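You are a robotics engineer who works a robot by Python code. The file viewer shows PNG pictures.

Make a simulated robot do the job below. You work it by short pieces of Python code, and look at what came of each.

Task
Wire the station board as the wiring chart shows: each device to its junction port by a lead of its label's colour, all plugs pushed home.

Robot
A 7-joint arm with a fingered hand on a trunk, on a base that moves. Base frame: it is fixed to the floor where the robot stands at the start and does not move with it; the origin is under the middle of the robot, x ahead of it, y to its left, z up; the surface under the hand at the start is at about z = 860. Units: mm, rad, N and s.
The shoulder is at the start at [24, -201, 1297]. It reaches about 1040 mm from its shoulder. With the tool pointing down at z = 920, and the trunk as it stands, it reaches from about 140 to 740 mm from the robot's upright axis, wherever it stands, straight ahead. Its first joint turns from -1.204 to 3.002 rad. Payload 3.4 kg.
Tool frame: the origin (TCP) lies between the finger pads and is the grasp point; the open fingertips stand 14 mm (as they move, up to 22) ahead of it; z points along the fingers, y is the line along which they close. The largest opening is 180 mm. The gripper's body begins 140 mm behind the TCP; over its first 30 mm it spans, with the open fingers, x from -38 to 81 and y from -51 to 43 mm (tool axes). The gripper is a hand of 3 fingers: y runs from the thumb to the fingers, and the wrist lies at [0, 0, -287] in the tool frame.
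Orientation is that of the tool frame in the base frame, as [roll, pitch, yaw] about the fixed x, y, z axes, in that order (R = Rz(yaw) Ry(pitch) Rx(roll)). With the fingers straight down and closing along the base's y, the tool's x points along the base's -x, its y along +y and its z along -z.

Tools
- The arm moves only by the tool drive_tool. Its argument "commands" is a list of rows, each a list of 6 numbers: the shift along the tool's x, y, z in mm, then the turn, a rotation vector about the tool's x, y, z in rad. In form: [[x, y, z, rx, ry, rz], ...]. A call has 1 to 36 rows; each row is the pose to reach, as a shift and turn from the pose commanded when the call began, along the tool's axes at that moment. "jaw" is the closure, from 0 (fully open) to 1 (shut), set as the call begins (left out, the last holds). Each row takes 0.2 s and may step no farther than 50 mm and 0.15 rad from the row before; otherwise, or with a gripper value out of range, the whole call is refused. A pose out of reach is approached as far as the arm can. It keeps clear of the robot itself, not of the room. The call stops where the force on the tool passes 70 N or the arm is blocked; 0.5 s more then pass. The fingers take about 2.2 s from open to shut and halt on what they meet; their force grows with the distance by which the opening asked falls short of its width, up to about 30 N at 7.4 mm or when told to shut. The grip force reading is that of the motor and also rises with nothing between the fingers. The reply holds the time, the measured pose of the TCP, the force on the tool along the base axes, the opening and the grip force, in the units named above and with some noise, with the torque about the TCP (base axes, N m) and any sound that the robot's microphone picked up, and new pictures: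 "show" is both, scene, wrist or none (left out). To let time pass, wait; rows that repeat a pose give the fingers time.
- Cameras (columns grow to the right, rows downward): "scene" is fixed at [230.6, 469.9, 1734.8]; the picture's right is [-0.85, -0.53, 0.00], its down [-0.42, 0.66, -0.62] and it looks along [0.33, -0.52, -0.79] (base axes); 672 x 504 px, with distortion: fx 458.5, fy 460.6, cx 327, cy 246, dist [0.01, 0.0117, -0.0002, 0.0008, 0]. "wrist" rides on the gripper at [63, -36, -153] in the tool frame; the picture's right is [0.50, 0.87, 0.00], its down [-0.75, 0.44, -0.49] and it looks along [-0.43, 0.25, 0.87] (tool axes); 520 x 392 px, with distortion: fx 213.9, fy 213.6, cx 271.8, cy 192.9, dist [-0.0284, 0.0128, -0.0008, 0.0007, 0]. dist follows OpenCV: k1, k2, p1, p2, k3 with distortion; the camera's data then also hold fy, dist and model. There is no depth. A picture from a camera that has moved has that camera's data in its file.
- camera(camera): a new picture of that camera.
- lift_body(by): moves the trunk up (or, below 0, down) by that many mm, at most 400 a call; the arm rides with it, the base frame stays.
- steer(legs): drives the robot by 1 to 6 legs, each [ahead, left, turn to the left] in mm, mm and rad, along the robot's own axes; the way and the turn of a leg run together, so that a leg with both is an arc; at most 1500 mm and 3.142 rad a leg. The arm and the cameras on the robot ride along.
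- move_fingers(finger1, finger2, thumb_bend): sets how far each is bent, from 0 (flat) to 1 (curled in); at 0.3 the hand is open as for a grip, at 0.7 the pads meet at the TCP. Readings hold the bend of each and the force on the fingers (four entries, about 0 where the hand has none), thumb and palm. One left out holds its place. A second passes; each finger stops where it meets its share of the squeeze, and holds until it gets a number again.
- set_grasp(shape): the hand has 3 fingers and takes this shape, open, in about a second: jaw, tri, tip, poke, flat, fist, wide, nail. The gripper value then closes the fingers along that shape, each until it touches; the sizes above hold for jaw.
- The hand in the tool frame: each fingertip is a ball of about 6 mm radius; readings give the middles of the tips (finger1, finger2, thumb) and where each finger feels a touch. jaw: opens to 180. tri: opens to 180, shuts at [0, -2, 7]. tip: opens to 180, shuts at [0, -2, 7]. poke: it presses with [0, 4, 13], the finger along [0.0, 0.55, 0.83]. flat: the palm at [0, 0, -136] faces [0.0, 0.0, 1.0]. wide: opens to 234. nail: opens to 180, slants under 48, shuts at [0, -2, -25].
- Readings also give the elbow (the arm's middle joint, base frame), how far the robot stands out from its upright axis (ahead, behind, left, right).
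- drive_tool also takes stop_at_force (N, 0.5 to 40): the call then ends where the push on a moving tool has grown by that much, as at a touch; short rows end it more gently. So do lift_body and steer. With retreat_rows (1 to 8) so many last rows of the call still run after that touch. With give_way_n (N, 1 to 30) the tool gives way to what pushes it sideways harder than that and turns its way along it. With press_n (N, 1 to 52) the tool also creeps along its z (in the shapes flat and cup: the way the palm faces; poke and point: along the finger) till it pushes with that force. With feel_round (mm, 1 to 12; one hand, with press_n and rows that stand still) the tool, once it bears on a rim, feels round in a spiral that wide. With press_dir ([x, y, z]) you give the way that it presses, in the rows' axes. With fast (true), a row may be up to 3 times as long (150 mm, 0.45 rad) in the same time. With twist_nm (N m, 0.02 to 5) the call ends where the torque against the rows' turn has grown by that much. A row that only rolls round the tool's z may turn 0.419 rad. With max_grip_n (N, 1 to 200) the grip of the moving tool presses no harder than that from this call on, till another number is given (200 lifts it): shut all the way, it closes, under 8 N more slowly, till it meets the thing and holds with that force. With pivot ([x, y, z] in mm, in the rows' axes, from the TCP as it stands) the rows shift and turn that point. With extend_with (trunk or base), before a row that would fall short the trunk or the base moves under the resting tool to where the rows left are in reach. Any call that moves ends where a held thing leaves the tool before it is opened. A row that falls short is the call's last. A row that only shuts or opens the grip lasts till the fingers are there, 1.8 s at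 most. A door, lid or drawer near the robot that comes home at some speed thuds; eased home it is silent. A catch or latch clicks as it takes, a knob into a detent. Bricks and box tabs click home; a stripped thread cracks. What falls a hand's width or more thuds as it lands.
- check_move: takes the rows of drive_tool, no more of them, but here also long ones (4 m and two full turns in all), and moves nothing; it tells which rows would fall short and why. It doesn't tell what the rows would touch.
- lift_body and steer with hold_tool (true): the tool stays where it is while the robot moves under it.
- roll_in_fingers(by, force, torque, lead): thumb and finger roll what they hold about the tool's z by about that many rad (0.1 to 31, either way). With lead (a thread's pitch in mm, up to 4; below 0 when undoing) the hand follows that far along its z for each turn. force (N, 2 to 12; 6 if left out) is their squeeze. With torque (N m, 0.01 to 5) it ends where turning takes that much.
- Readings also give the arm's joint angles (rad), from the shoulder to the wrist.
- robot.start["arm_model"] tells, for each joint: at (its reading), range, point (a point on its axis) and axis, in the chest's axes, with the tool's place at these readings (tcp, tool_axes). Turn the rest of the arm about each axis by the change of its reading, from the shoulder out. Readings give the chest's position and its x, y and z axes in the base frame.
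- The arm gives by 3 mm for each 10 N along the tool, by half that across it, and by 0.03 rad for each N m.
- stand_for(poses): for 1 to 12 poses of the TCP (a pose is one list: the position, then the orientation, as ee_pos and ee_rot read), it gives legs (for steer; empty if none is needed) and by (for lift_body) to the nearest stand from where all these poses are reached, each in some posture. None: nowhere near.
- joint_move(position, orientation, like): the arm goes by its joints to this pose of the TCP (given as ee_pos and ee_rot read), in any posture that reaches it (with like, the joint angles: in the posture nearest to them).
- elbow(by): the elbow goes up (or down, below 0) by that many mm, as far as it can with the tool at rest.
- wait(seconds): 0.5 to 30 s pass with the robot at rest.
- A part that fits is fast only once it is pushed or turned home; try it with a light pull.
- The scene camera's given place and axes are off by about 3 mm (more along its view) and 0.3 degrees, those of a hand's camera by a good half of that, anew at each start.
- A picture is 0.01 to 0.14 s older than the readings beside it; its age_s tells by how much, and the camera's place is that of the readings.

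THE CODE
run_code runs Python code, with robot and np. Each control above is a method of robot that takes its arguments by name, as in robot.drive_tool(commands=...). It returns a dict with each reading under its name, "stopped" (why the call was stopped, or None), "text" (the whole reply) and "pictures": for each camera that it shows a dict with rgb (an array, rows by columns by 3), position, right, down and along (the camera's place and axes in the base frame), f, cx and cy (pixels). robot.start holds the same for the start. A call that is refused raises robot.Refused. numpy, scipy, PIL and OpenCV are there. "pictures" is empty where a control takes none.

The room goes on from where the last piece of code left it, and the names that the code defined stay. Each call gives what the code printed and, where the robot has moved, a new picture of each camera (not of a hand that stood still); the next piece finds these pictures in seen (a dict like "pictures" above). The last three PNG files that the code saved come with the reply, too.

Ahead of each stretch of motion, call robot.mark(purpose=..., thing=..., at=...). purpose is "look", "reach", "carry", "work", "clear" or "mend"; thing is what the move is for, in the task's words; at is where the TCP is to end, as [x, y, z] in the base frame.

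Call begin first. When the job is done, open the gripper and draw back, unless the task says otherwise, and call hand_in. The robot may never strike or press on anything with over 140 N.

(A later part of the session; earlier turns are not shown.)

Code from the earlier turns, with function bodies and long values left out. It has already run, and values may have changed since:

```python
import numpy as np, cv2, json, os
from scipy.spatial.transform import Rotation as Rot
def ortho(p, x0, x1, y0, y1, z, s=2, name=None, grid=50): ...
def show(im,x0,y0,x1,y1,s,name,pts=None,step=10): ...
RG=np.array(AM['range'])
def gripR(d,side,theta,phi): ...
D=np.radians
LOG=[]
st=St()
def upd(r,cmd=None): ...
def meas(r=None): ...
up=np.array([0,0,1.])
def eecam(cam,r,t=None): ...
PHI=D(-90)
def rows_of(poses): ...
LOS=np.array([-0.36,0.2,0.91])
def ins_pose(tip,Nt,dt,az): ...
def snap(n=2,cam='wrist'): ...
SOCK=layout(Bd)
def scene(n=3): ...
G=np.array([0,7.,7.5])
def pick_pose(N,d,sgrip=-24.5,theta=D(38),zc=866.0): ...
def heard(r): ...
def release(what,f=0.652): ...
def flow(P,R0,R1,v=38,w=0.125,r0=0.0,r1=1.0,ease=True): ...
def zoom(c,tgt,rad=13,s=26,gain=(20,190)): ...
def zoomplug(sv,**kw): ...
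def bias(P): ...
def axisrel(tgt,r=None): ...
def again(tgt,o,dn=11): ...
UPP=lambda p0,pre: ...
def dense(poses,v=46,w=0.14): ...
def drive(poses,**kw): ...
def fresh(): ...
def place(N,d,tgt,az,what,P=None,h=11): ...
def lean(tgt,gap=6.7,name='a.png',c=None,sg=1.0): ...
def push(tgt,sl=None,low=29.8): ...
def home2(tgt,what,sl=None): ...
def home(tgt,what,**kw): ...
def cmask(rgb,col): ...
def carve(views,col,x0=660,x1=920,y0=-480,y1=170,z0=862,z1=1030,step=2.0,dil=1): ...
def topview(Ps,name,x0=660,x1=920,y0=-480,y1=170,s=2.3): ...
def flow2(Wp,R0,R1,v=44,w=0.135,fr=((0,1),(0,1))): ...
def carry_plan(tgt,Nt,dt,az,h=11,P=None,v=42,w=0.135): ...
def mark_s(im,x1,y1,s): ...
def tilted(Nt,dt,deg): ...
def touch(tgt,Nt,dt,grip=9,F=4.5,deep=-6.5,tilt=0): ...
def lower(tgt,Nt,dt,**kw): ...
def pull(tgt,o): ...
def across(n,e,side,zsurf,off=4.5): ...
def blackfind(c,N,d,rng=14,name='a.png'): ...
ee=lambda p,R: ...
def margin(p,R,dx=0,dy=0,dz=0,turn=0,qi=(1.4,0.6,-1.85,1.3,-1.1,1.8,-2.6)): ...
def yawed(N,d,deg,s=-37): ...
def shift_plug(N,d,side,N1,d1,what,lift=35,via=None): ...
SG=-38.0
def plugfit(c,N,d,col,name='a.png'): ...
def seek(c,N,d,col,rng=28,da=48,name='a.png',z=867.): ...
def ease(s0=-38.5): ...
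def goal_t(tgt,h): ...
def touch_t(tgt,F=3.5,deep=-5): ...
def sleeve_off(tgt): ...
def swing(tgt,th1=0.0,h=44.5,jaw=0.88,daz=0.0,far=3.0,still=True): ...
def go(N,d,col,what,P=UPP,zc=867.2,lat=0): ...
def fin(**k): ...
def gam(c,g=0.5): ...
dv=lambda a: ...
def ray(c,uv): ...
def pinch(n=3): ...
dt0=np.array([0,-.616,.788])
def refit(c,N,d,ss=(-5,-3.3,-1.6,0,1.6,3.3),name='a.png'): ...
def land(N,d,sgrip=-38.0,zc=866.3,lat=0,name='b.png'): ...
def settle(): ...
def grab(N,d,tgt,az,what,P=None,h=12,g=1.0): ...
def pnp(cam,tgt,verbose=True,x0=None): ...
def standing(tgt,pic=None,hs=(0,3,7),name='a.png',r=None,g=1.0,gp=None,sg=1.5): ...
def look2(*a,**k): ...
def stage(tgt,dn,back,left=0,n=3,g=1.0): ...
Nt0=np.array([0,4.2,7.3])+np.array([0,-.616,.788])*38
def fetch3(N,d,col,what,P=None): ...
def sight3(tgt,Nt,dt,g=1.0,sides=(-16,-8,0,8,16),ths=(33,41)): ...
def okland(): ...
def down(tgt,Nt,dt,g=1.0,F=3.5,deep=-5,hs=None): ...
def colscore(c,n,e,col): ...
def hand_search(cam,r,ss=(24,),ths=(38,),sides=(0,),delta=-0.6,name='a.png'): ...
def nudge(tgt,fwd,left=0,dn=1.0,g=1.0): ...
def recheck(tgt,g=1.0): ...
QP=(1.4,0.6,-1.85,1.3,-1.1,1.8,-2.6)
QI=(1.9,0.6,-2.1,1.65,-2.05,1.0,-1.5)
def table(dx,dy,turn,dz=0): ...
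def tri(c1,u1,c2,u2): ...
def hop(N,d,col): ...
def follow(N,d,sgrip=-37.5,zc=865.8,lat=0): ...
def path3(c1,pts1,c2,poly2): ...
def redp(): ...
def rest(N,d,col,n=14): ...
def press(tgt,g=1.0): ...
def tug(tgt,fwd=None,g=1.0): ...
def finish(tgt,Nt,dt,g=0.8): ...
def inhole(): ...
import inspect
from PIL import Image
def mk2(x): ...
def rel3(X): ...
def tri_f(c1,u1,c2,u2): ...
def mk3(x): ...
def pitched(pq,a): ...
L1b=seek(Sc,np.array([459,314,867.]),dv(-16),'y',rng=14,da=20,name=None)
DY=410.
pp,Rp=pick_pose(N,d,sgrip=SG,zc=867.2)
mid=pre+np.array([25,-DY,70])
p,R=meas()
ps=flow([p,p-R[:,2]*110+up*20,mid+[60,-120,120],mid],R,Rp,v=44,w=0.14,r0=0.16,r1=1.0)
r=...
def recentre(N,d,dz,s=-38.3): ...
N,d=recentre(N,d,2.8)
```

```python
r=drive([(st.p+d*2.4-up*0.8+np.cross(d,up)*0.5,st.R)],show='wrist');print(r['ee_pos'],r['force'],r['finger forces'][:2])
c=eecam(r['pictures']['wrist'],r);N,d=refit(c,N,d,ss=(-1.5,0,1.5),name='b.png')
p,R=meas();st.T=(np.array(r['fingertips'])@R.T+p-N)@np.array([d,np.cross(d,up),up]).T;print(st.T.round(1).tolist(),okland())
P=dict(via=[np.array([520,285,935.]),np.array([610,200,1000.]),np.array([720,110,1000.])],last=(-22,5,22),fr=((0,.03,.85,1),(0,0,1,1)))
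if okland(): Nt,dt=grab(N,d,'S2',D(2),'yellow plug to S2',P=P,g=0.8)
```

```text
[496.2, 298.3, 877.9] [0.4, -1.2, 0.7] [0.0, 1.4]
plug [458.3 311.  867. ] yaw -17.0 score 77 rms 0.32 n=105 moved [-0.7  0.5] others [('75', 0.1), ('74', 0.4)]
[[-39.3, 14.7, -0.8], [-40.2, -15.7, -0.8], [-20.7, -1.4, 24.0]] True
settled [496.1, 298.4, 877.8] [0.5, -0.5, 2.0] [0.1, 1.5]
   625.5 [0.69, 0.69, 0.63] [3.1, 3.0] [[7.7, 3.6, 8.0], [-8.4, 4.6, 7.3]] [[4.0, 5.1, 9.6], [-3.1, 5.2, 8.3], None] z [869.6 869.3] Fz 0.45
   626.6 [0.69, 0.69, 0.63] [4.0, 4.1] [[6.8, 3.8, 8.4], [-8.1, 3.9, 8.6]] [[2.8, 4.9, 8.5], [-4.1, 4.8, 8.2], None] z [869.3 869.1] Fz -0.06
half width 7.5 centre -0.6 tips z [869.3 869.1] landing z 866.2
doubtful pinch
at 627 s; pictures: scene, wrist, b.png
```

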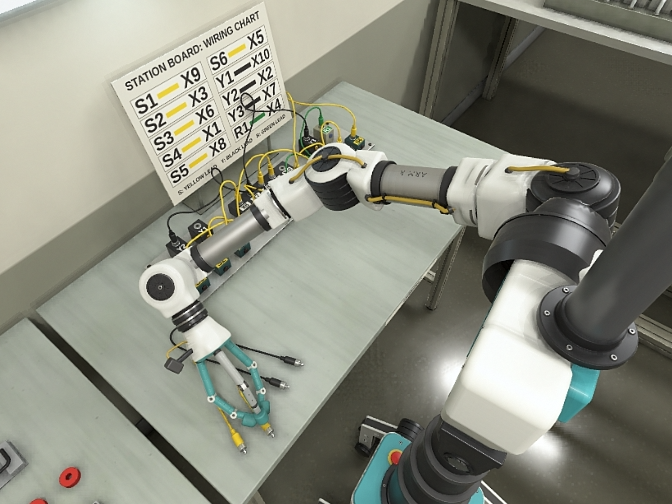

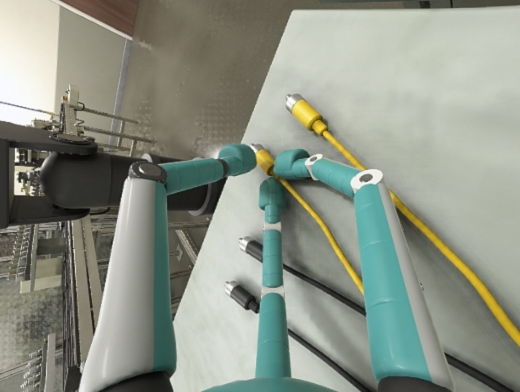

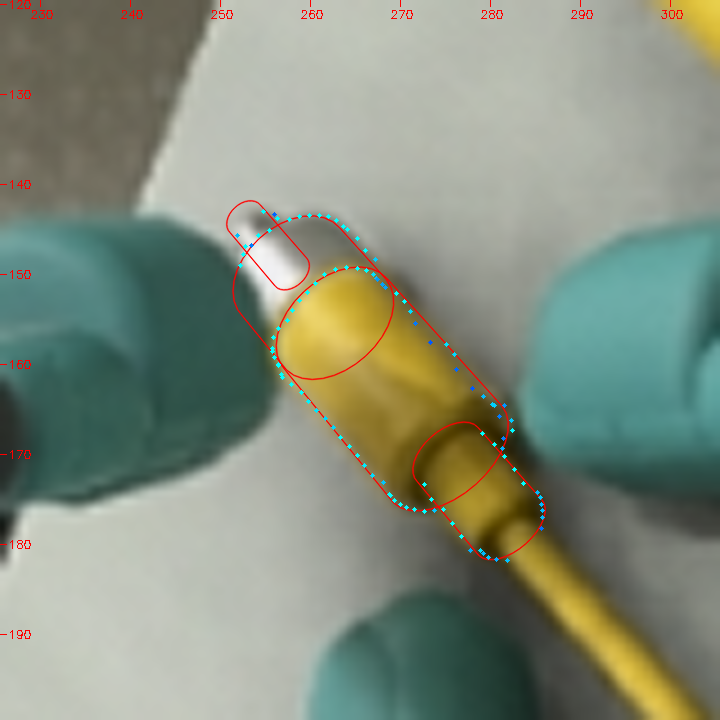

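```python
st.T[:2,2]+=1.0
Nt,dt=grab(N,d,'S2',D(2),'yellow plug to S2',P=P,g=0.8)
```

```text
half width 7.5 centre -0.6 tips z [869.3 869.1] landing z 867.2
expected side 0
carried 630.0 stopped in row 13: the held thing left the tool; the commanded pose is now the measured one [680.9, 143.9, 1006.2] ff [0.1, 0.0, 0.0, 0.0, 0.0, 0.0] [[5.9, 3.1, 8.3], [-6.1, 2.6, 7.0], [0.2, -22.2, 7.1]] None q [1.929, 0.438, -1.92, 1.852, -1.695, 1.229, -1.632]
NOT HELD?
at 630 s; pictures: scene, wrist
```

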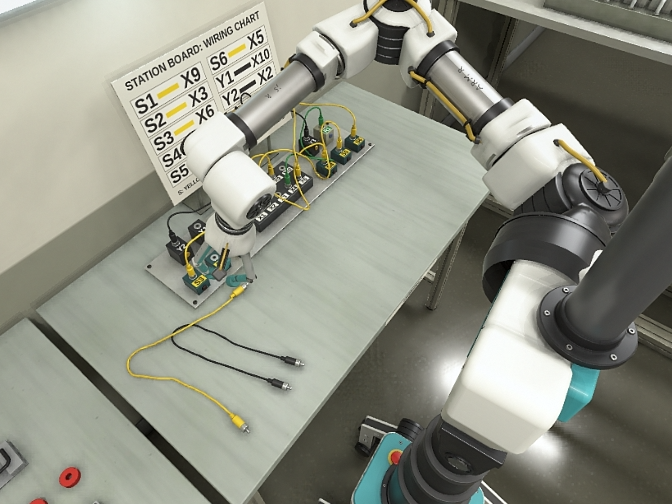

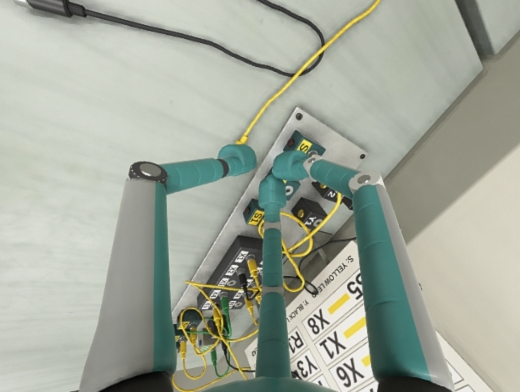

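```python
print(heard(st.r))
Sc=scene(3)
im=ortho(Sc,380,960,-150,480,865,s=1.9,grid=50);Image.fromarray(np.uint8(im)).save('a.png')
for L in LOG[-4:]:print(L['time'],L['ee_pos'],L['finger forces'],L['fingertips'])
```

```text
[]
623.9 [496.1, 298.4, 877.8] [0.1, 1.5, 0.0, 0.1, 0.0, 0.0] [[15.8, 9.0, 7.5], [-14.6, 9.1, 7.3], [0.2, -22.2, 7.1]]
625.5 [496.4, 298.5, 877.4] [3.1, 3.0, 0.0, 0.0, 0.0, 0.0] [[7.7, 3.6, 8.0], [-8.4, 4.6, 7.3], [0.2, -22.2, 7.1]]
626.6 [496.4, 298.5, 877.5] [4.0, 4.1, 0.0, 0.0, 0.1, 0.0] [[6.8, 3.8, 8.4], [-8.1, 3.9, 8.6], [0.2, -22.2, 7.1]]
630.0 [680.9, 143.9, 1006.2] [0.1, 0.0, 0.0, 0.0, 0.0, 0.0] [[5.9, 3.1, 8.3], [-6.1, 2.6, 7.0], [0.2, -22.2, 7.1]]
at 633 s; pictures: a.png
```

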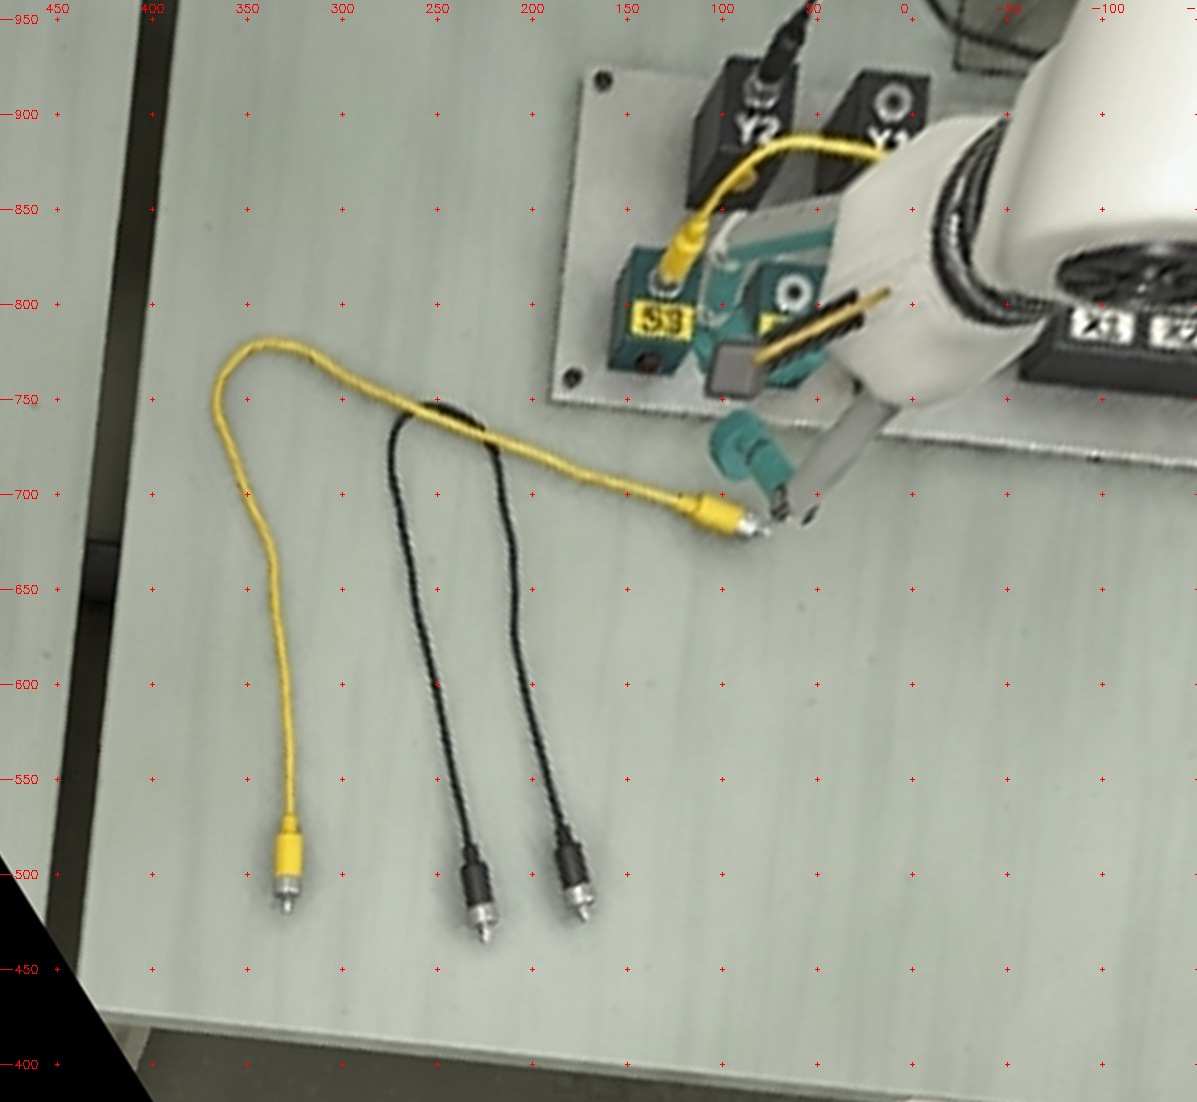

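```python
N,d=seek(Sc,np.array([683,82,867.]),dv(75),'y',rng=14,da=20,name=None)
N,d=rest(N,d,'y')
pp,Rp=pick_pose(N,d,sgrip=SG,zc=867.2)
for qi in (QP,QI,st.r['joint angles']):print(margin(pp,Rp,qi=np.array(qi)))
print(st.r['joint angles'],RG)
print(pp.round(0),Rp.round(2))
# hand outline in the pick pose
for nm,x in (('f1 knuckle',(60,40,-60)),('f2 knuckle',(-60,40,-60)),('thumb knuckle',(0,-75,-60)),('cam',(63,-36,-153)),('wrist',(0,0,-287))):print(nm,(pp+Rp@np.array(x)).round(0))
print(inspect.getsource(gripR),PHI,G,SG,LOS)
```

```text
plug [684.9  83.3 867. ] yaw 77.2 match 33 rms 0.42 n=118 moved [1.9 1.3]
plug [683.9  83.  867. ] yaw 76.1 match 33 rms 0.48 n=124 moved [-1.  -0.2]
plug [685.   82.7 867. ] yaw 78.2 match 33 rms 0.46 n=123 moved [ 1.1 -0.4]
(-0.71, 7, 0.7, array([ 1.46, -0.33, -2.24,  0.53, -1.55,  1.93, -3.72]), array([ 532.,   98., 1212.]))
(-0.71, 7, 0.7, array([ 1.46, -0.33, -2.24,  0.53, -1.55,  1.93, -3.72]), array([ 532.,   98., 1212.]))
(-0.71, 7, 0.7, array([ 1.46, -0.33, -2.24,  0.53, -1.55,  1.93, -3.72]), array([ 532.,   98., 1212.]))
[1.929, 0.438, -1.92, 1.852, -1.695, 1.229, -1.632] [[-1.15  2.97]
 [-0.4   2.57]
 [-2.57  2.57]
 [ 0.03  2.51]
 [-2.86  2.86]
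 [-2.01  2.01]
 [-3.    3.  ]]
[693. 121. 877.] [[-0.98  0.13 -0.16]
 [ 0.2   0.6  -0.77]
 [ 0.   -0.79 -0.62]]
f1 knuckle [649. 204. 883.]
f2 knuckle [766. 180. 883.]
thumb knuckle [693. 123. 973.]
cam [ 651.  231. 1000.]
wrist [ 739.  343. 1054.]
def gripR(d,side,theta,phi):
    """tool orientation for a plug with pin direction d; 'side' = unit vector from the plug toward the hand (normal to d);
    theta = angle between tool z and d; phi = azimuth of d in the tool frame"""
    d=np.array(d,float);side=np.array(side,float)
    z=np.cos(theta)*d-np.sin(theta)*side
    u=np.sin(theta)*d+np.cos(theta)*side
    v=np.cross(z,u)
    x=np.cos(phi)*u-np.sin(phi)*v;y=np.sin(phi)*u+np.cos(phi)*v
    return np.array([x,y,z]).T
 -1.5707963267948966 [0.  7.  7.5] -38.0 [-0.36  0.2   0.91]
at 634 s; pictures: none, as the robot has not moved
```

```python
def margin2(p,R,bx,by,hdg,qi):
    x0,y0,h0=st.r['robot x, y, heading'];off=np.array(st.r['chest position'])-[x0,y0,0];Q=Rot.from_rotvec([0,0,hdg-h0]).as_matrix()
    c=Q@off+[bx,by,0]-np.array(st.r['chest position'])
    return margin(p,R,dx=c[0],dy=c[1],turn=hdg-h0,qi=qi)
Na,da_=seek(scene(2),np.array([488,329,867.]),dv(-2),'y',rng=25,da=20,name=None)
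poses={'b':((pp,Rp),QP),'a':(pick_pose(Na,da_,sgrip=SG,zc=867),QP),'S2':(ins_pose(SOCK['S2'],Nt0,dt0,0),QI),'X3':(ins_pose(SOCK['X3'],Nt0,dt0,D(6)),QI)}
for hdg in (0,0.5,0.9,1.3):
  for by in (150,0,-150):
    print(hdg,by,{k:margin2(*v[0],156,by,hdg,v[1])[:3] for k,v in poses.items()})
# finger joints in the tool frame, from the wrist and scene pictures of this pose
Wc=snap(2);Sc=scene(2)
a=show(np.uint8(Wc['rgb']),100,120,420,392,3,None,step=20);b=show(np.uint8(Sc['rgb']),180,200,282,302,8,None)
Image.fromarray(np.hstack([a,b])).save('a.png')
```

```text
plug [487.8 329.2 867. ] yaw -1.7 match 35 rms 0.31 n=143 moved [-0.2  0.2]
0 150 {'b': (-0.7, 7, 0.6), 'a': (0.2, 2, 0.1), 'S2': (0.43, 3, 0.0), 'X3': (0.35, 3, 0.0)}
0 0 {'b': (-0.89, 7, 47.3), 'a': (-1.32, 3, 35.7), 'S2': (0.53, 3, 0.0), 'X3': (0.38, 3, 0.0)}
0 -150 {'b': (-2.71, 3, 119.8), 'a': (-1.5, 3, 110.4), 'S2': (0.32, 2, 0.0), 'X3': (0.49, 3, 0.0)}
0.5 150 {'b': (-0.33, 7, 0.2), 'a': (0.47, 6, 0.0), 'S2': (0.32, 4, 0.0), 'X3': (0.35, 4, 0.0)}
0.5 0 {'b': (-0.54, 7, 0.6), 'a': (0.35, 6, 0.0), 'S2': (0.36, 3, 0.0), 'X3': (0.26, 4, 0.0)}
0.5 -150 {'b': (-0.72, 7, 68.0), 'a': (-1.27, 3, 50.5), 'S2': (0.46, 3, 0.0), 'X3': (0.35, 3, 0.0)}
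0.9 150 {'b': (-0.15, 7, 0.2), 'a': (0.66, 6, 0.0), 'S2': (-1.0, 3, 0.5), 'X3': (-1.72, 3, 0.9)}
0.9 0 {'b': (-0.24, 7, 0.2), 'a': (0.57, 6, 0.0), 'S2': (0.29, 4, 0.0), 'X3': (-1.23, 3, 0.8)}
0.9 -150 {'b': (-0.67, 7, 11.4), 'a': (0.15, 3, 2.6), 'S2': (0.35, 3, 0.0), 'X3': (0.17, 4, 0.0)}
1.3 150 {'b': (-0.1, 7, 0.1), 'a': (0.55, 3, 0.0), 'S2': (-1.48, 3, 1.2), 'X3': (-1.71, 4, 0.5)}
1.3 0 {'b': (-0.1, 7, 0.2), 'a': (0.72, 3, 0.0), 'S2': (-1.11, 3, 0.5), 'X3': (-1.5, 4, 0.3)}
1.3 -150 {'b': (-0.28, 7, 0.3), 'a': (0.58, 6, 0.0), 'S2': (-0.3, 3, 0.7), 'X3': (-1.28, 3, 0.7)}
at 634 s; pictures: a.png
```

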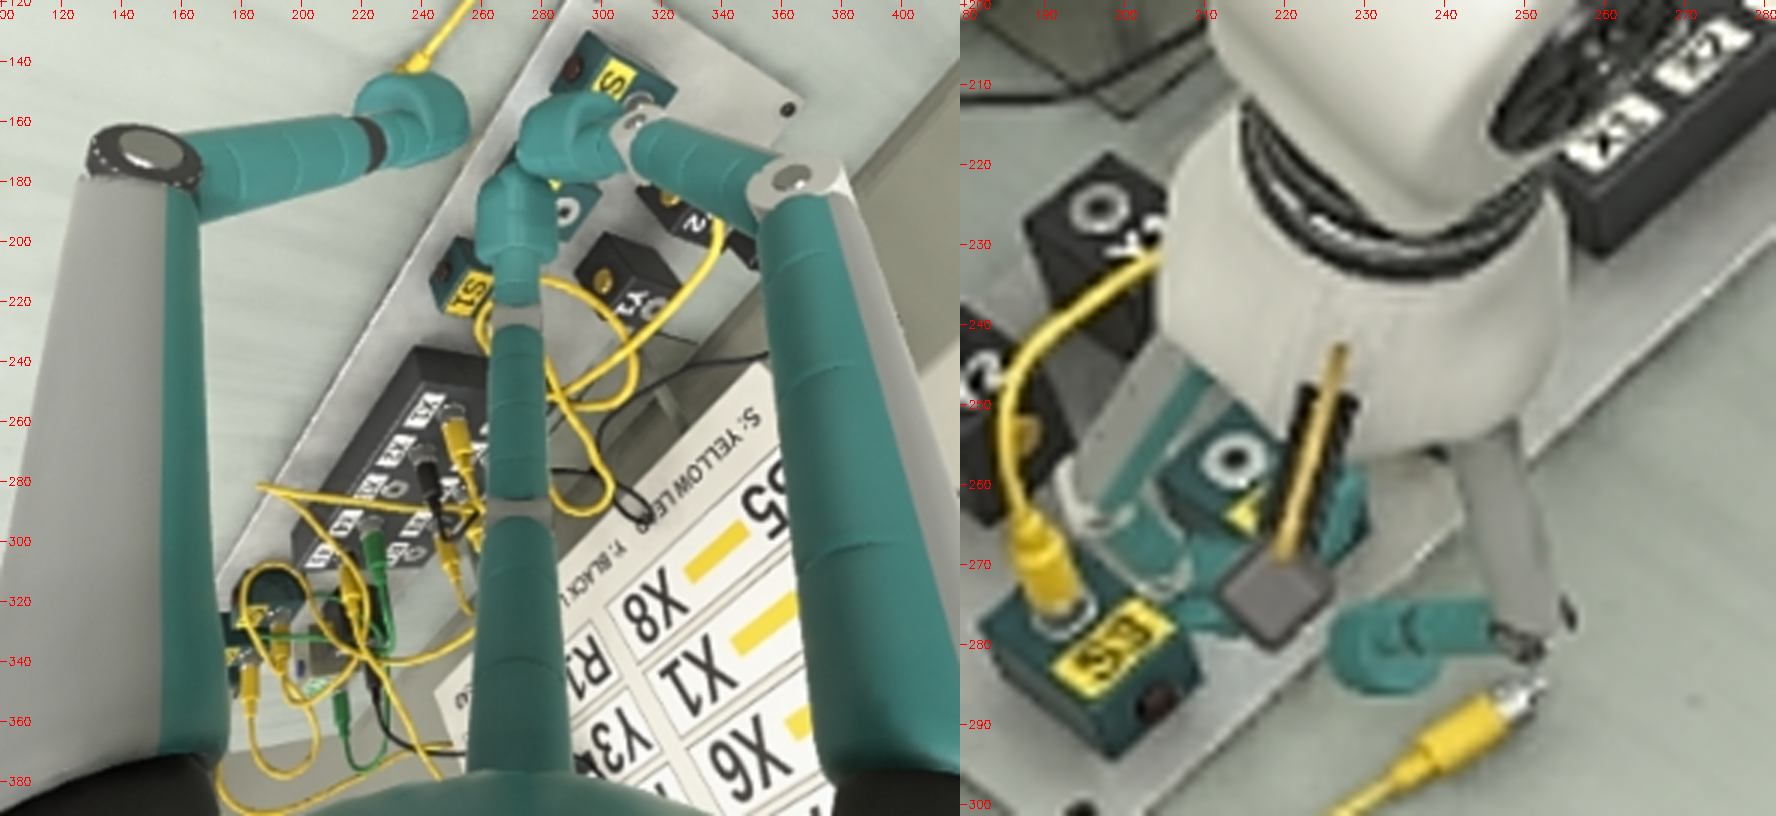

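```python
for L in LOG:
    if 305<L['time']<392 and L.get('shape')=='jaw': print(L['time'],np.round(L['ee_pos'],1),np.round(L['ee_rot'],2),L['bend'],L['finger forces'][:2],L['finger forces'][4],L['force'][2],L['opening'],L['fingertips'])
print(bias(np.array([0,0,7.])))
C,Rg=across(N,d,np.array([-1,0,0.]),861.0);print(C,Rg.round(2),margin(C,Rg,qi=np.array(st.r['joint angles'])))
for N1,y1 in (((590,120),15),((560,100),10),((610,125),20)):
    N1=np.array([*N1,867.]);d1=dv(y1);Q=Rot.from_rotvec([0,0,np.arctan2(np.cross(d,d1)[2],d@d1)]).as_matrix()
    print(N1,y1,margin(N1+Q@(C-N),Q@Rg,qi=np.array(st.r['joint angles']))[:4])
    for y2 in (0,15,25,35): print('   pick at yaw',y2,margin(*pick_pose(N1,dv(y2),sgrip=SG,zc=867),qi=QP)[:4])
```

```text
310.2 [ 541.1 -199.7  877. ] [-3.14 -0.01  1.  ] [0.63, 0.63, 0.63] [0.0, 0.0] 0.0 0.0 30.5 [[19.8, 10.6, 6.5], [-19.4, 10.2, 7.9], [-0.2, -22.3, 7.8]]
311.4 [ 541.2 -199.4  877.2] [-3.14 -0.01  1.  ] [0.68, 0.66, 0.66] [1.8, 0.2] 1.5 1.8 15.5 [[9.2, 6.8, 8.2], [-13.5, 8.5, 6.6], [0.1, -17.1, 8.4]]
312.4 [ 540.4 -199.   875.7] [-3.14 -0.01  1.  ] [0.71, 0.69, 0.65] [7.9, 5.2] 8.9 2.1 16.0 [[2.2, 5.3, 6.5], [-8.8, 4.7, 5.6], [-0.1, -15.6, 7.0]]
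315.5 [483.6 -39.8 877. ] [-3.14 -0.01 -0.05] [0.71, 0.69, 0.65] [8.8, 4.6] 10.0 2.4 15.4 [[2.1, 3.5, 6.8], [-8.2, 3.6, 5.6], [0.4, -17.3, 7.2]]
350.4 [877.2  98.6 959.3] [2.98 0.   1.32] [0.65, 0.65, 0.65] [0.0, 0.1] 0.1 0.1 23.1 [[14.0, 8.4, 7.0], [-16.0, 6.9, 5.3], [0.6, -16.7, 7.2]]
351.5 [879.5  94.7 961.4] [2.98 0.   1.32] [0.65, 0.65, 0.65] [0.1, 0.1] 0.0 0.1 21.5 [[15.0, 9.3, 7.7], [-14.7, 7.3, 7.3], [0.6, -16.7, 7.2]]
354.3 [873.3  97.8 956. ] [ 2.98 -0.    1.31] [0.69, 0.7, 0.69] [12.6, 10.8] 14.1 13.2 5.7 [[6.0, 6.5, 7.1], [-4.7, 2.2, 6.0], [-0.3, -7.3, 5.9]]
355.1 [876.2  97.7 958. ] [2.99 0.   1.31] [0.69, 0.7, 0.69] [10.5, 8.9] 11.5 -6.6 5.2 [[6.8, 6.3, 6.3], [-4.7, 2.2, 6.0], [-0.3, -7.3, 5.9]]
[-0.82  0.47  9.09]
[692.51  96.63 875.6 ] [[ 0.2   0.98  0.  ]
 [ 0.98 -0.2  -0.  ]
 [ 0.    0.   -1.  ]] (0.61, 3, 0.0, array([ 1.64,  0.48, -1.95,  1.49, -1.49,  1.21, -1.96]), array([ 534., -199., 1284.]))
[590. 120. 867.] 15 (0.56, 3, 0.0, array([ 1.69,  0.48, -2.  ,  1.76, -1.56,  1.17, -0.59]))
   pick at yaw 0 (0.03, 6, 0.3, array([ 1.38,  0.  , -2.26,  0.42, -0.71,  1.97, -2.81]))
   pick at yaw 15 (-0.09, 6, 1.4, array([ 1.34, -0.17, -2.29,  0.21, -0.88,  2.09, -3.06]))
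   pick at yaw 25 (-0.19, 7, 1.9, array([ 1.34, -0.24, -2.28,  0.19, -1.  ,  2.11, -3.19]))
   pick at yaw 35 (-0.27, 7, 1.3, array([ 1.36, -0.28, -2.26,  0.26, -1.11,  2.1 , -3.27]))
[560. 100. 867.] 10 (0.55, 3, 0.0, array([ 1.7 ,  0.55, -2.01,  1.87, -1.6 ,  1.17, -0.45]))
   pick at yaw 0 (0.17, 6, 0.1, array([ 1.46,  0.15, -2.25,  0.75, -0.7 ,  1.83, -2.71]))
   pick at yaw 15 (0.08, 6, 0.2, array([ 1.45,  0.01, -2.25,  0.65, -0.84,  1.93, -2.88]))
   pick at yaw 25 (0.02, 7, 0.2, array([ 1.45, -0.06, -2.25,  0.63, -0.94,  1.96, -2.98]))
   pick at yaw 35 (-0.06, 7, 0.3, array([ 1.46, -0.11, -2.24,  0.66, -1.03,  1.98, -3.07]))
[610. 125. 867.] 20 (0.57, 3, 0.0, array([ 1.68,  0.46, -1.99,  1.69, -1.53,  1.18, -0.73]))
   pick at yaw 0 (-0.08, 6, 6.0, array([ 1.32, -0.11, -2.45,  0.12, -0.57,  2.09, -2.93]))
   pick at yaw 15 (-0.35, 3, 13.4, array([ 1.36, -0.23, -2.92,  0.15, -0.28,  2.08, -3.14]))
   pick at yaw 25 (-0.26, 7, 15.0, array([ 1.31, -0.29, -2.41,  0.05, -0.92,  2.14, -3.27]))
   pick at yaw 35 (-0.39, 7, 11.9, array([ 1.31, -0.35, -2.29,  0.04, -1.16,  2.14, -3.4 ]))
at 634 s; pictures: none, as the robot has not moved
```

```python
Sc=scene(2)
L2a=seek(Sc,np.array([475,225,867.]),dv(10),'k',rng=20,da=20,name=None)
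L2b=seek(Sc,np.array([485,175,867.]),dv(17),'k',rng=20,da=20,name=None)
poses={'b':(pick_pose(np.array([480,90,867.]),dv(-5),sgrip=SG,zc=867),QP),'a':(pick_pose(Na,da_,sgrip=SG,zc=867),QP),'2a':(pick_pose(*L2a,sgrip=SG,zc=867),QP),'2b':(pick_pose(*L2b,sgrip=SG,zc=867),QP),
'S2':(ins_pose(SOCK['S2'],Nt0,dt0,0),QI),'X3':(ins_pose(SOCK['X3'],Nt0,dt0,D(6)),QI),'Y1':(ins_pose(SOCK['Y1'],Nt0,dt0,D(3)),QI),'X10':(ins_pose(SOCK['X10'],Nt0,dt0,D(24)),QI)}
for hdg,by in ((-0.015,150),(0.2,150),(0.35,150),(0.35,100)):
    print(hdg,by,{k:margin2(*v[0],156,by,hdg,v[1])[:2] for k,v in poses.items()})
```

```text
plug [473.2 225.5 867. ] yaw 11.8 match 34 rms 0.27 n=145 moved [-1.8  0.5]
plug [483.2 175.2 867. ] yaw 13.8 match 34 rms 0.36 n=145 moved [-1.8  0.2]
-0.015 150 {'b': (0.35, 6), 'a': (0.17, 2), '2a': (0.27, 6), '2b': (0.26, 6), 'S2': (0.44, 3), 'X3': (0.35, 3), 'Y1': (0.44, 3), 'X10': (0.35, 3)}
0.2 150 {'b': (0.35, 6), 'a': (0.35, 6), '2a': (0.35, 6), '2b': (0.35, 6), 'S2': (0.36, 3), 'X3': (0.4, 3), 'Y1': (0.35, 3), 'X10': (0.35, 3)}
0.35 150 {'b': (0.42, 6), 'a': (0.39, 6), '2a': (0.35, 6), '2b': (0.35, 6), 'S2': (0.35, 3), 'X3': (0.41, 4), 'Y1': (0.35, 3), 'X10': (0.55, 3)}
0.35 100 {'b': (0.44, 6), 'a': (0.35, 6), '2a': (0.35, 6), '2b': (0.35, 6), 'S2': (0.35, 3), 'X3': (0.36, 4), 'Y1': (0.35, 3), 'X10': (0.47, 3)}
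at 634 s; pictures: none, as the robot has not moved
```

```python
N,d=seek(scene(2),N,d,'y',rng=10,da=10,name=None)
C,Rg=across(N,d,np.array([-1,0,0.]),861.0);bs=bias(np.array([0,0,7.]))-[0,0,7];q=C-Rg@bs*[1,1,0];q[2]=876.0
st.p,st.R=meas();robot.mark(purpose='mend',thing='fallen yellow plug: turn it toward the robot',at=[float(v) for v in q])
ps=flow([st.p,q+up*70,q+up*20],st.R,Rg,v=34,w=0.14,r0=0.0,r1=0.8)
r=drive(ps,jaw=0.80,show='wrist');print(r['time'],r['ee_pos'],r['force'],r['fingertips'])
c=eecam(r['pictures']['wrist'],r);n,e=seek(c,N,d,'y',rng=10,da=15,name=None);n,e=refit(c,n,e,name='a.png')
```

```text
plug [682.2  83.3 867. ] yaw 72.9 match 31 rms 0.47 n=124 moved [-2.9  0.6]
635.7 [689.1, 96.9, 896.4] [0.5, 0.0, 0.0] [[21.6, 11.9, 6.7], [-19.3, 11.8, 6.9], [-0.7, -24.5, 6.9]]
plug [680.9  80.7 867. ] yaw 72.8 match 38 rms 0.30 n=116 moved [-1.3 -2.6]
plug [680.9  80.6 867. ] yaw 72.8 score 94 rms 0.29 n=115 moved [-0.  -0.1] others [('94', -0.1), ('90', -0.2), ('66', -1.8), ('60', 2.6), ('52', -4.7)]
at 636 s; pictures: scene, wrist, a.png
```

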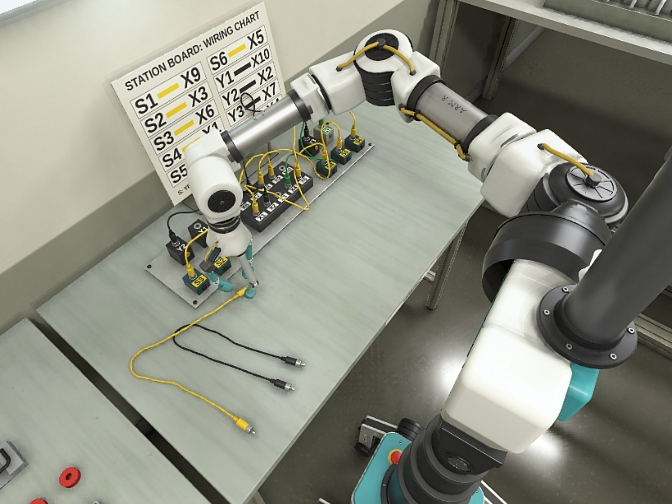

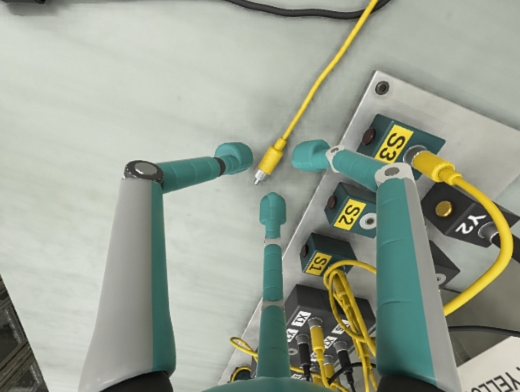

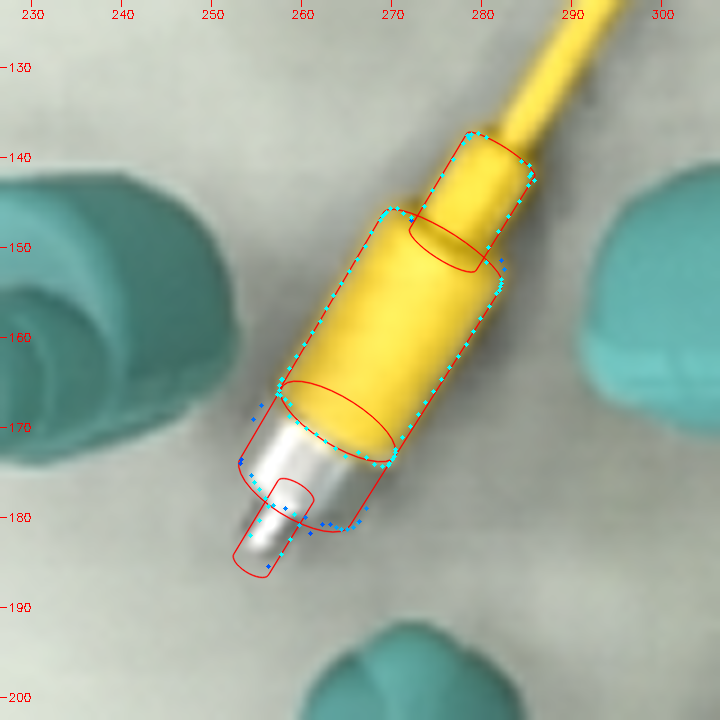

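```python
N,d=n,e
C,Rg=across(N,d,np.array([-1,0,0.]),861.0);q=C-Rg@bs*[1,1,0];q[2]=875.8
p,R=meas();q=q+(st.p-p)*[1,1,0]
r=drive([(q+up*8,Rg),(q+up*2.5,Rg),(q,Rg)]);print(r['time'],r['ee_pos'],r['force'],r['finger forces'])
if r['force'][2]<6:
    r=drive([(st.p+up*(0.8 if r['force'][2]>2 else 0),st.R)],jaw=1,max_grip_n=8,show='wrist');print(r['time'],r['ee_pos'],r['force'],r['finger forces'],r['fingertips'],r['opening'],r.get('touch'))
    p,R=meas();print((np.array(r['fingertips'])@R.T+p)[:,2])
```

```text
636.6 [690.6, 95.7, 874.9] [-0.4, -0.5, 0.1] [0.0, 0.0, 0.1, 0.0, 0.1, 0.0]
638.0 [689.8, 96.3, 875.8] [0.1, -0.3, -0.1] [3.1, 2.6, 0.0, 0.0, 4.5, 0.1] [[4.5, 5.3, 6.7], [-6.2, 5.3, 5.5], [0.5, -18.0, 7.9]] 14.4 [[4.1, 1.3, 6.2], [-4.9, 2.4, 6.8], [0.3, -13.8, 7.8]]
[869.11 870.3  867.89]
at 638 s; pictures: scene, wrist
```

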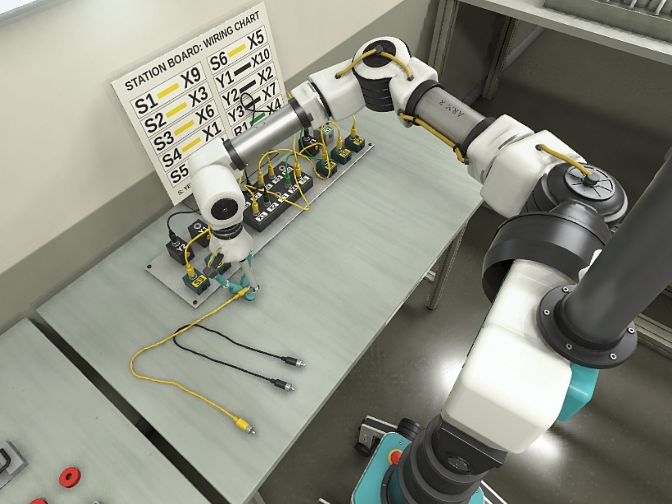

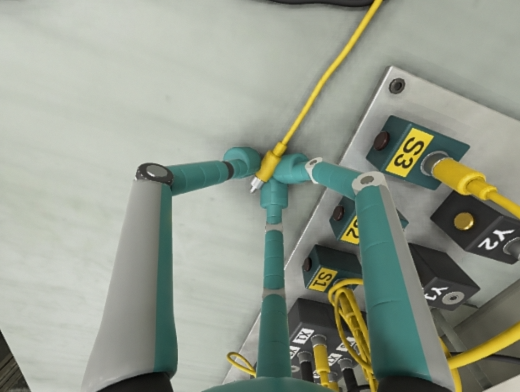

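```python
st.p,st.R=meas();N1=np.array([474,98,867.]);d1=dv(-2)
Q=Rot.from_rotvec([0,0,np.arctan2(np.cross(d,d1)[2],d@d1)]).as_matrix();q1=N1+Q@(st.p-N);q1[2]=st.p[2]+0.6
ps=flow([st.p,st.p+[-10,-10,42],q1+[50,-10,42],q1],st.R,Q@st.R,v=32,w=0.13,r0=0.05,r1=0.85)
t=robot.check_move(commands=rows_of(ps))['text'];print(t)
if 'every row is in reach' in t:
    robot.mark(purpose='mend',thing='fallen yellow plug: lay it pointing toward the robot',at=[float(v) for v in q1])
    r=drive(ps);print(r['time'],r['stopped'],r['ee_pos'],r['force'],r['finger forces'],r['opening'])
```

```text
every row is in reach
fingertips at the last pose, as now bent (base frame): [[496.0, 88.0, 871.0], [487.0, 89.0, 872.0], [492.0, 109.0, 870.0]]
641.8 None [491.5, 93.1, 878.6] [0.3, 0.1, -0.6] [8.2, 0.0, 0.0, 0.1, 7.6, 0.0] 14.7
at 642 s; pictures: scene, wrist
```

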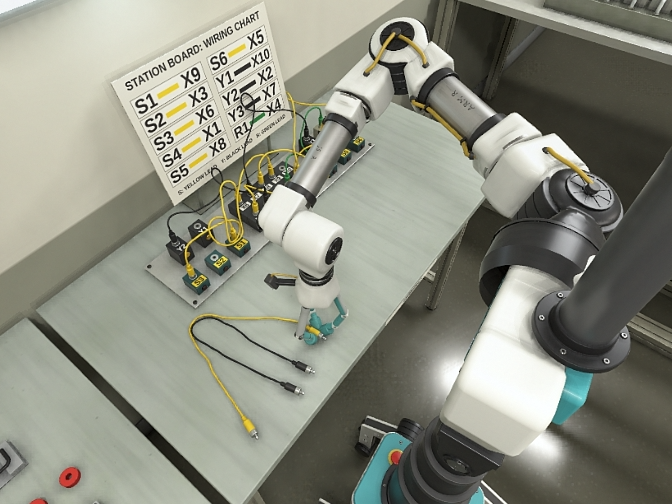

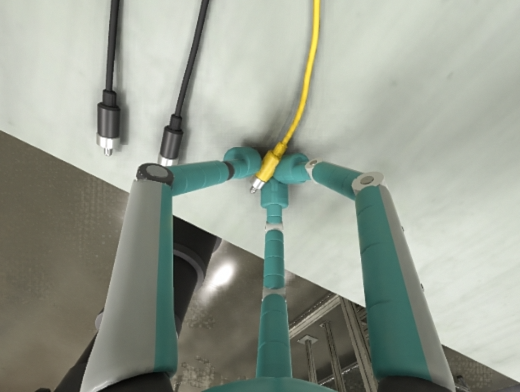

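```python
r=drive([(st.p-up*2.8,st.R)]);print(r['ee_pos'],r['force'])
release('yellow plug on the table',0.662)
Sc=scene(2);im=ortho(Sc,360,800,0,420,865,s=2.4,grid=50);Image.fromarray(np.uint8(im)).save('a.png')
```

```text
[492.3, 93.5, 875.9] [-0.7, -0.2, 1.0]
open [[11.7, 8.9, 5.9], [-13.7, 7.8, 7.1], [-0.2, -21.9, 7.4]] [0.1, 0.8, 0.0, 0.1, 0.0, 0.0]
at 647 s; pictures: scene, wrist, a.png
```

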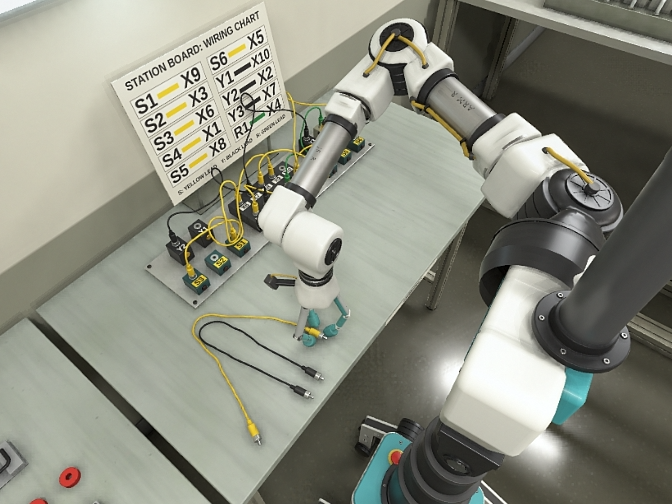

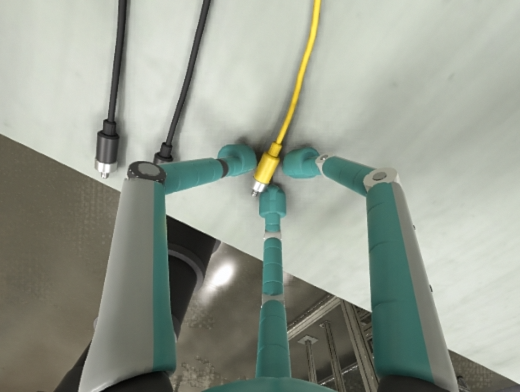

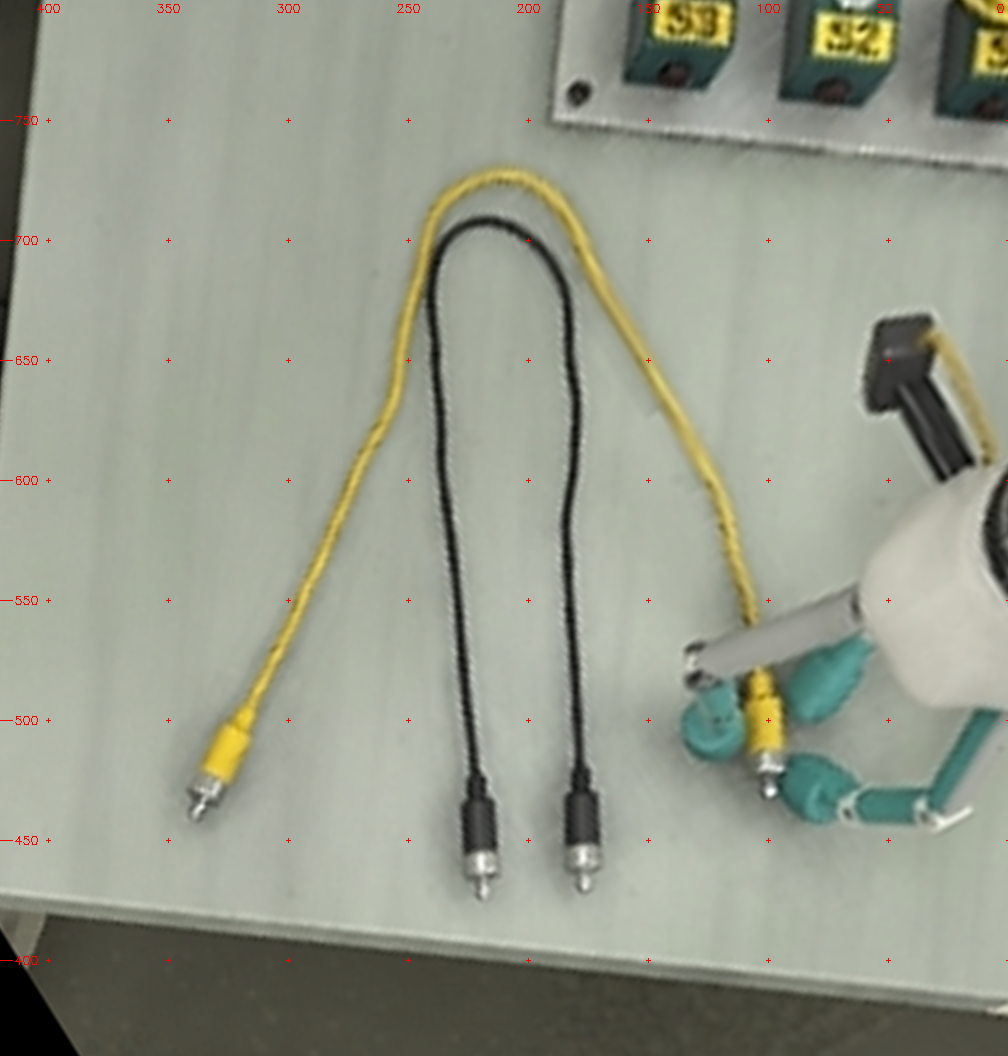

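```python
L2a=(np.array([435,219,867.]),dv(3));L2b=(np.array([438,177,867.]),dv(2));La=(np.array([466,335,867.]),dv(-27))
for i in range(3):
    Sc=scene(1)
    L2a=seek(Sc,*L2a,'k',rng=14,da=15,name=None);L2b=seek(Sc,*L2b,'k',rng=14,da=15,name=None);La=seek(Sc,*La,'y',rng=14,da=15,name=None);print()
N,d=seek(snap(1),np.array([478,100,867.]),dv(4),'y',rng=8,da=15,name='a.png')
```

```text
plug [428.1 218.3 867. ] yaw 5.6 match 34 rms 0.31 n=144 moved [-6.9 -0.7]
plug [428.3 178.2 867. ] yaw 2.5 match 34 rms 0.30 n=146 moved [-9.7  1.2]
plug [466.3 335.9 867. ] yaw -26.9 match 36 rms 0.37 n=146 moved [0.3 0.9]

plug [428.2 218.2 867. ] yaw 5.8 match 33 rms 0.31 n=144 moved [ 0.1 -0.1]
plug [428.4 178.8 867. ] yaw 1.2 match 33 rms 0.30 n=146 moved [0.1 0.6]
plug [466.3 335.9 867. ] yaw -26.9 match 36 rms 0.36 n=145 moved [0. 0.]

plug [428.2 218.2 867. ] yaw 5.8 match 33 rms 0.31 n=145 moved [ 0. -0.]
plug [428.3 178.2 867. ] yaw 2.4 match 33 rms 0.30 n=146 moved [-0.  -0.6]
plug [466.3 335.9 867. ] yaw -26.9 match 36 rms 0.36 n=144 moved [ 0. -0.]

plug [472.4  96.5 867. ] yaw 8.4 match 38 rms 0.33 n=98 moved [-5.6 -3.5]
at 650 s; pictures: a.png
```

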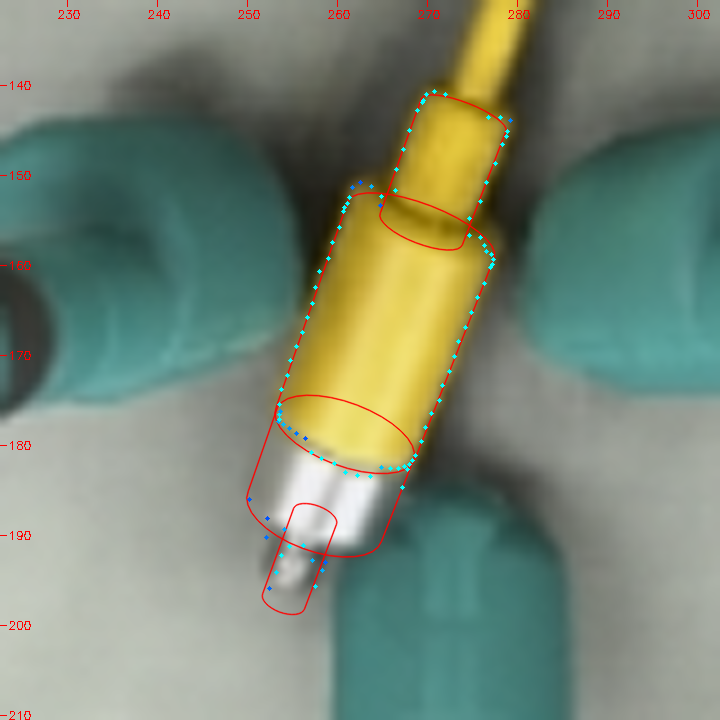

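```python
pp,Rp=pick_pose(N,d,sgrip=SG,zc=867.2);pre=pp-Rp@LOS*30+up*6
p,R=meas();st.p,st.R=p,R
ps=flow([p,p+up*40,pre+[0,0,45],pre],R,Rp,v=30,w=0.14,r0=0.16,r1=0.98)
t=robot.check_move(commands=rows_of(ps+[(pp,Rp)]))['text'];print(t,len(ps))
if 'every row is in reach' in t:
    robot.mark(purpose='reach',thing='yellow plug for S2',at=[float(v) for v in pp])
    r=drive(ps,show='wrist');print(r['time'],r['stopped'],r['ee_pos'],r['joint angles'],r['fingertips'])
    for i in range(10):
        N1=N;c=snap(1);N,d=seek(c,N,d,'y',rng=25,da=25,name=None)
        if i and np.linalg.norm(N-N1)<1.0:break
    N,d=refit(c,N,d,name='a.png')
```

```text
every row is in reach
fingertips at the last pose, as now bent (base frame): [[509.0, 116.0, 868.0], [515.0, 88.0, 867.0], [493.0, 100.0, 890.0]] 17
653.7 None [529.5, 115.9, 904.8] [1.41, 0.269, -1.88, 1.129, -1.004, 1.873, -2.428] [[13.5, 8.7, 7.1], [-13.7, 7.8, 7.1], [-0.6, -21.6, 7.6]]
plug [475.8  69.4 867. ] yaw 32.5 match 34 rms 0.42 n=86 moved [  3.4 -27.1]
plug [476.1  67.1 867. ] yaw 37.8 match 38 rms 0.51 n=79 moved [ 0.3 -2.3]
plug [473.7  71.2 867. ] yaw 26.6 match 37 rms 0.34 n=79 moved [-2.4  4.1]
plug [476.   69.5 867. ] yaw 32.6 match 37 rms 0.43 n=83 moved [ 2.3 -1.8]
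plug [476.2  67.2 867. ] yaw 38.0 match 37 rms 0.51 n=80 moved [ 0.2 -2.3]
plug [475.4  66.6 867. ] yaw 38.4 match 36 rms 0.48 n=83 moved [-0.8 -0.6]
plug [476.3  67.8 867. ] yaw 36.3 match 37 rms 0.52 n=82 moved [0.9 1.2]
plug [476.2  67.3 867. ] yaw 37.4 match 38 rms 0.50 n=80 moved [-0.1 -0.4]
plug [476.   69.2 867. ] yaw 33.0 score 36 rms 0.43 n=81 moved [-0.2  1.9] others [('34', -3.9), ('32', -1.4), ('27', 3.4), ('26', 0.6), ('25', 1.3)]
at 654 s; pictures: scene, wrist, a.png
```

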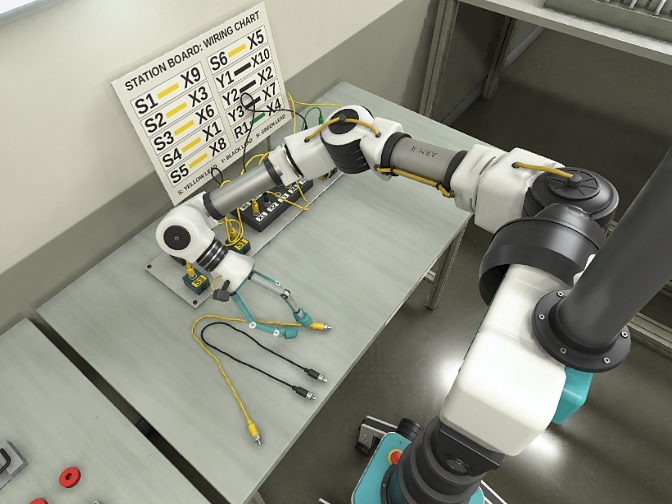

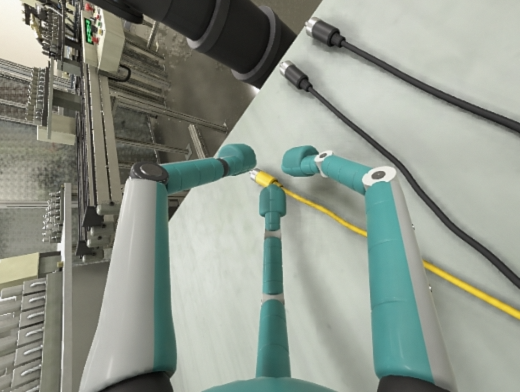

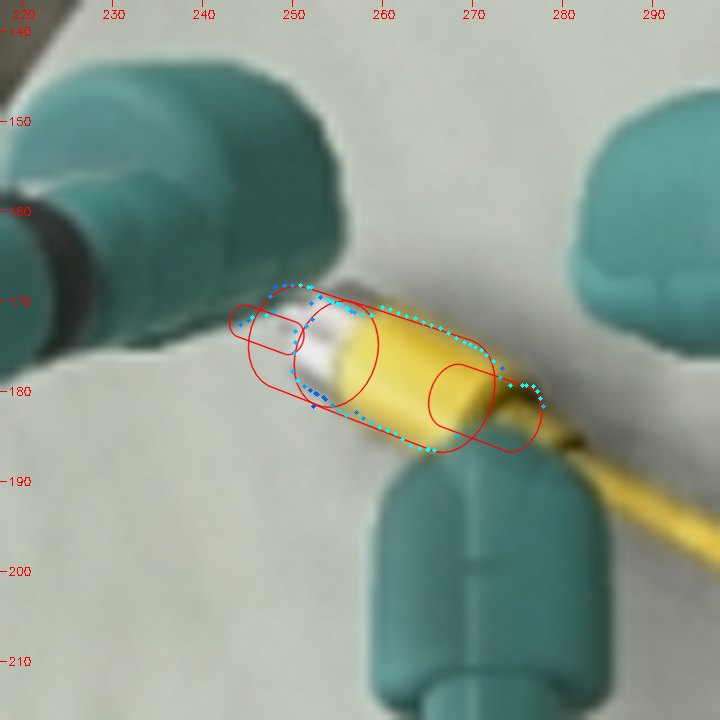

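```python
Ns,ds=seek(scene(3),N-d*4,dv(30),'y',rng=10,da=15,name=None)
c=snap(2);N,d=refit(c,N-d*5,dv(30),ss=(-3,-1.5,0,1.5,3),name='a.png')
pp,Rp=pick_pose(N,d,sgrip=SG,zc=867.2);print(margin(pp,Rp,qi=np.array(st.r['joint angles'])))
pre=pp-Rp@LOS*24+up*3
p,R=meas();st.p,st.R=p,R
ps=flow([p,pre],R,Rp,v=30,w=0.14);print(robot.check_move(commands=rows_of(ps+[(pp,Rp)]))['text'])
```

```text
plug [481.8  76.5 867. ] yaw 27.3 match 33 rms 0.33 n=128 moved [2.5 5.1]
plug [481.8  75.5 867. ] yaw 25.8 score 75 rms 0.35 n=93 moved [1.6 3.5] others [('74', 0.2), ('63', 1.3), ('53', 4.0), ('44', 5.6)]
(0.23, 6, 0.0, array([ 1.56,  0.13, -2.24,  1.16, -0.91,  1.77, -2.74]), array([ 565.,  -75., 1236.]))
every row is in reach
fingertips at the last pose, as now bent (base frame): [[511.0, 104.0, 867.0], [522.0, 81.0, 867.0], [499.0, 84.0, 890.0]]
at 654 s; pictures: scene, wrist, a.png
```

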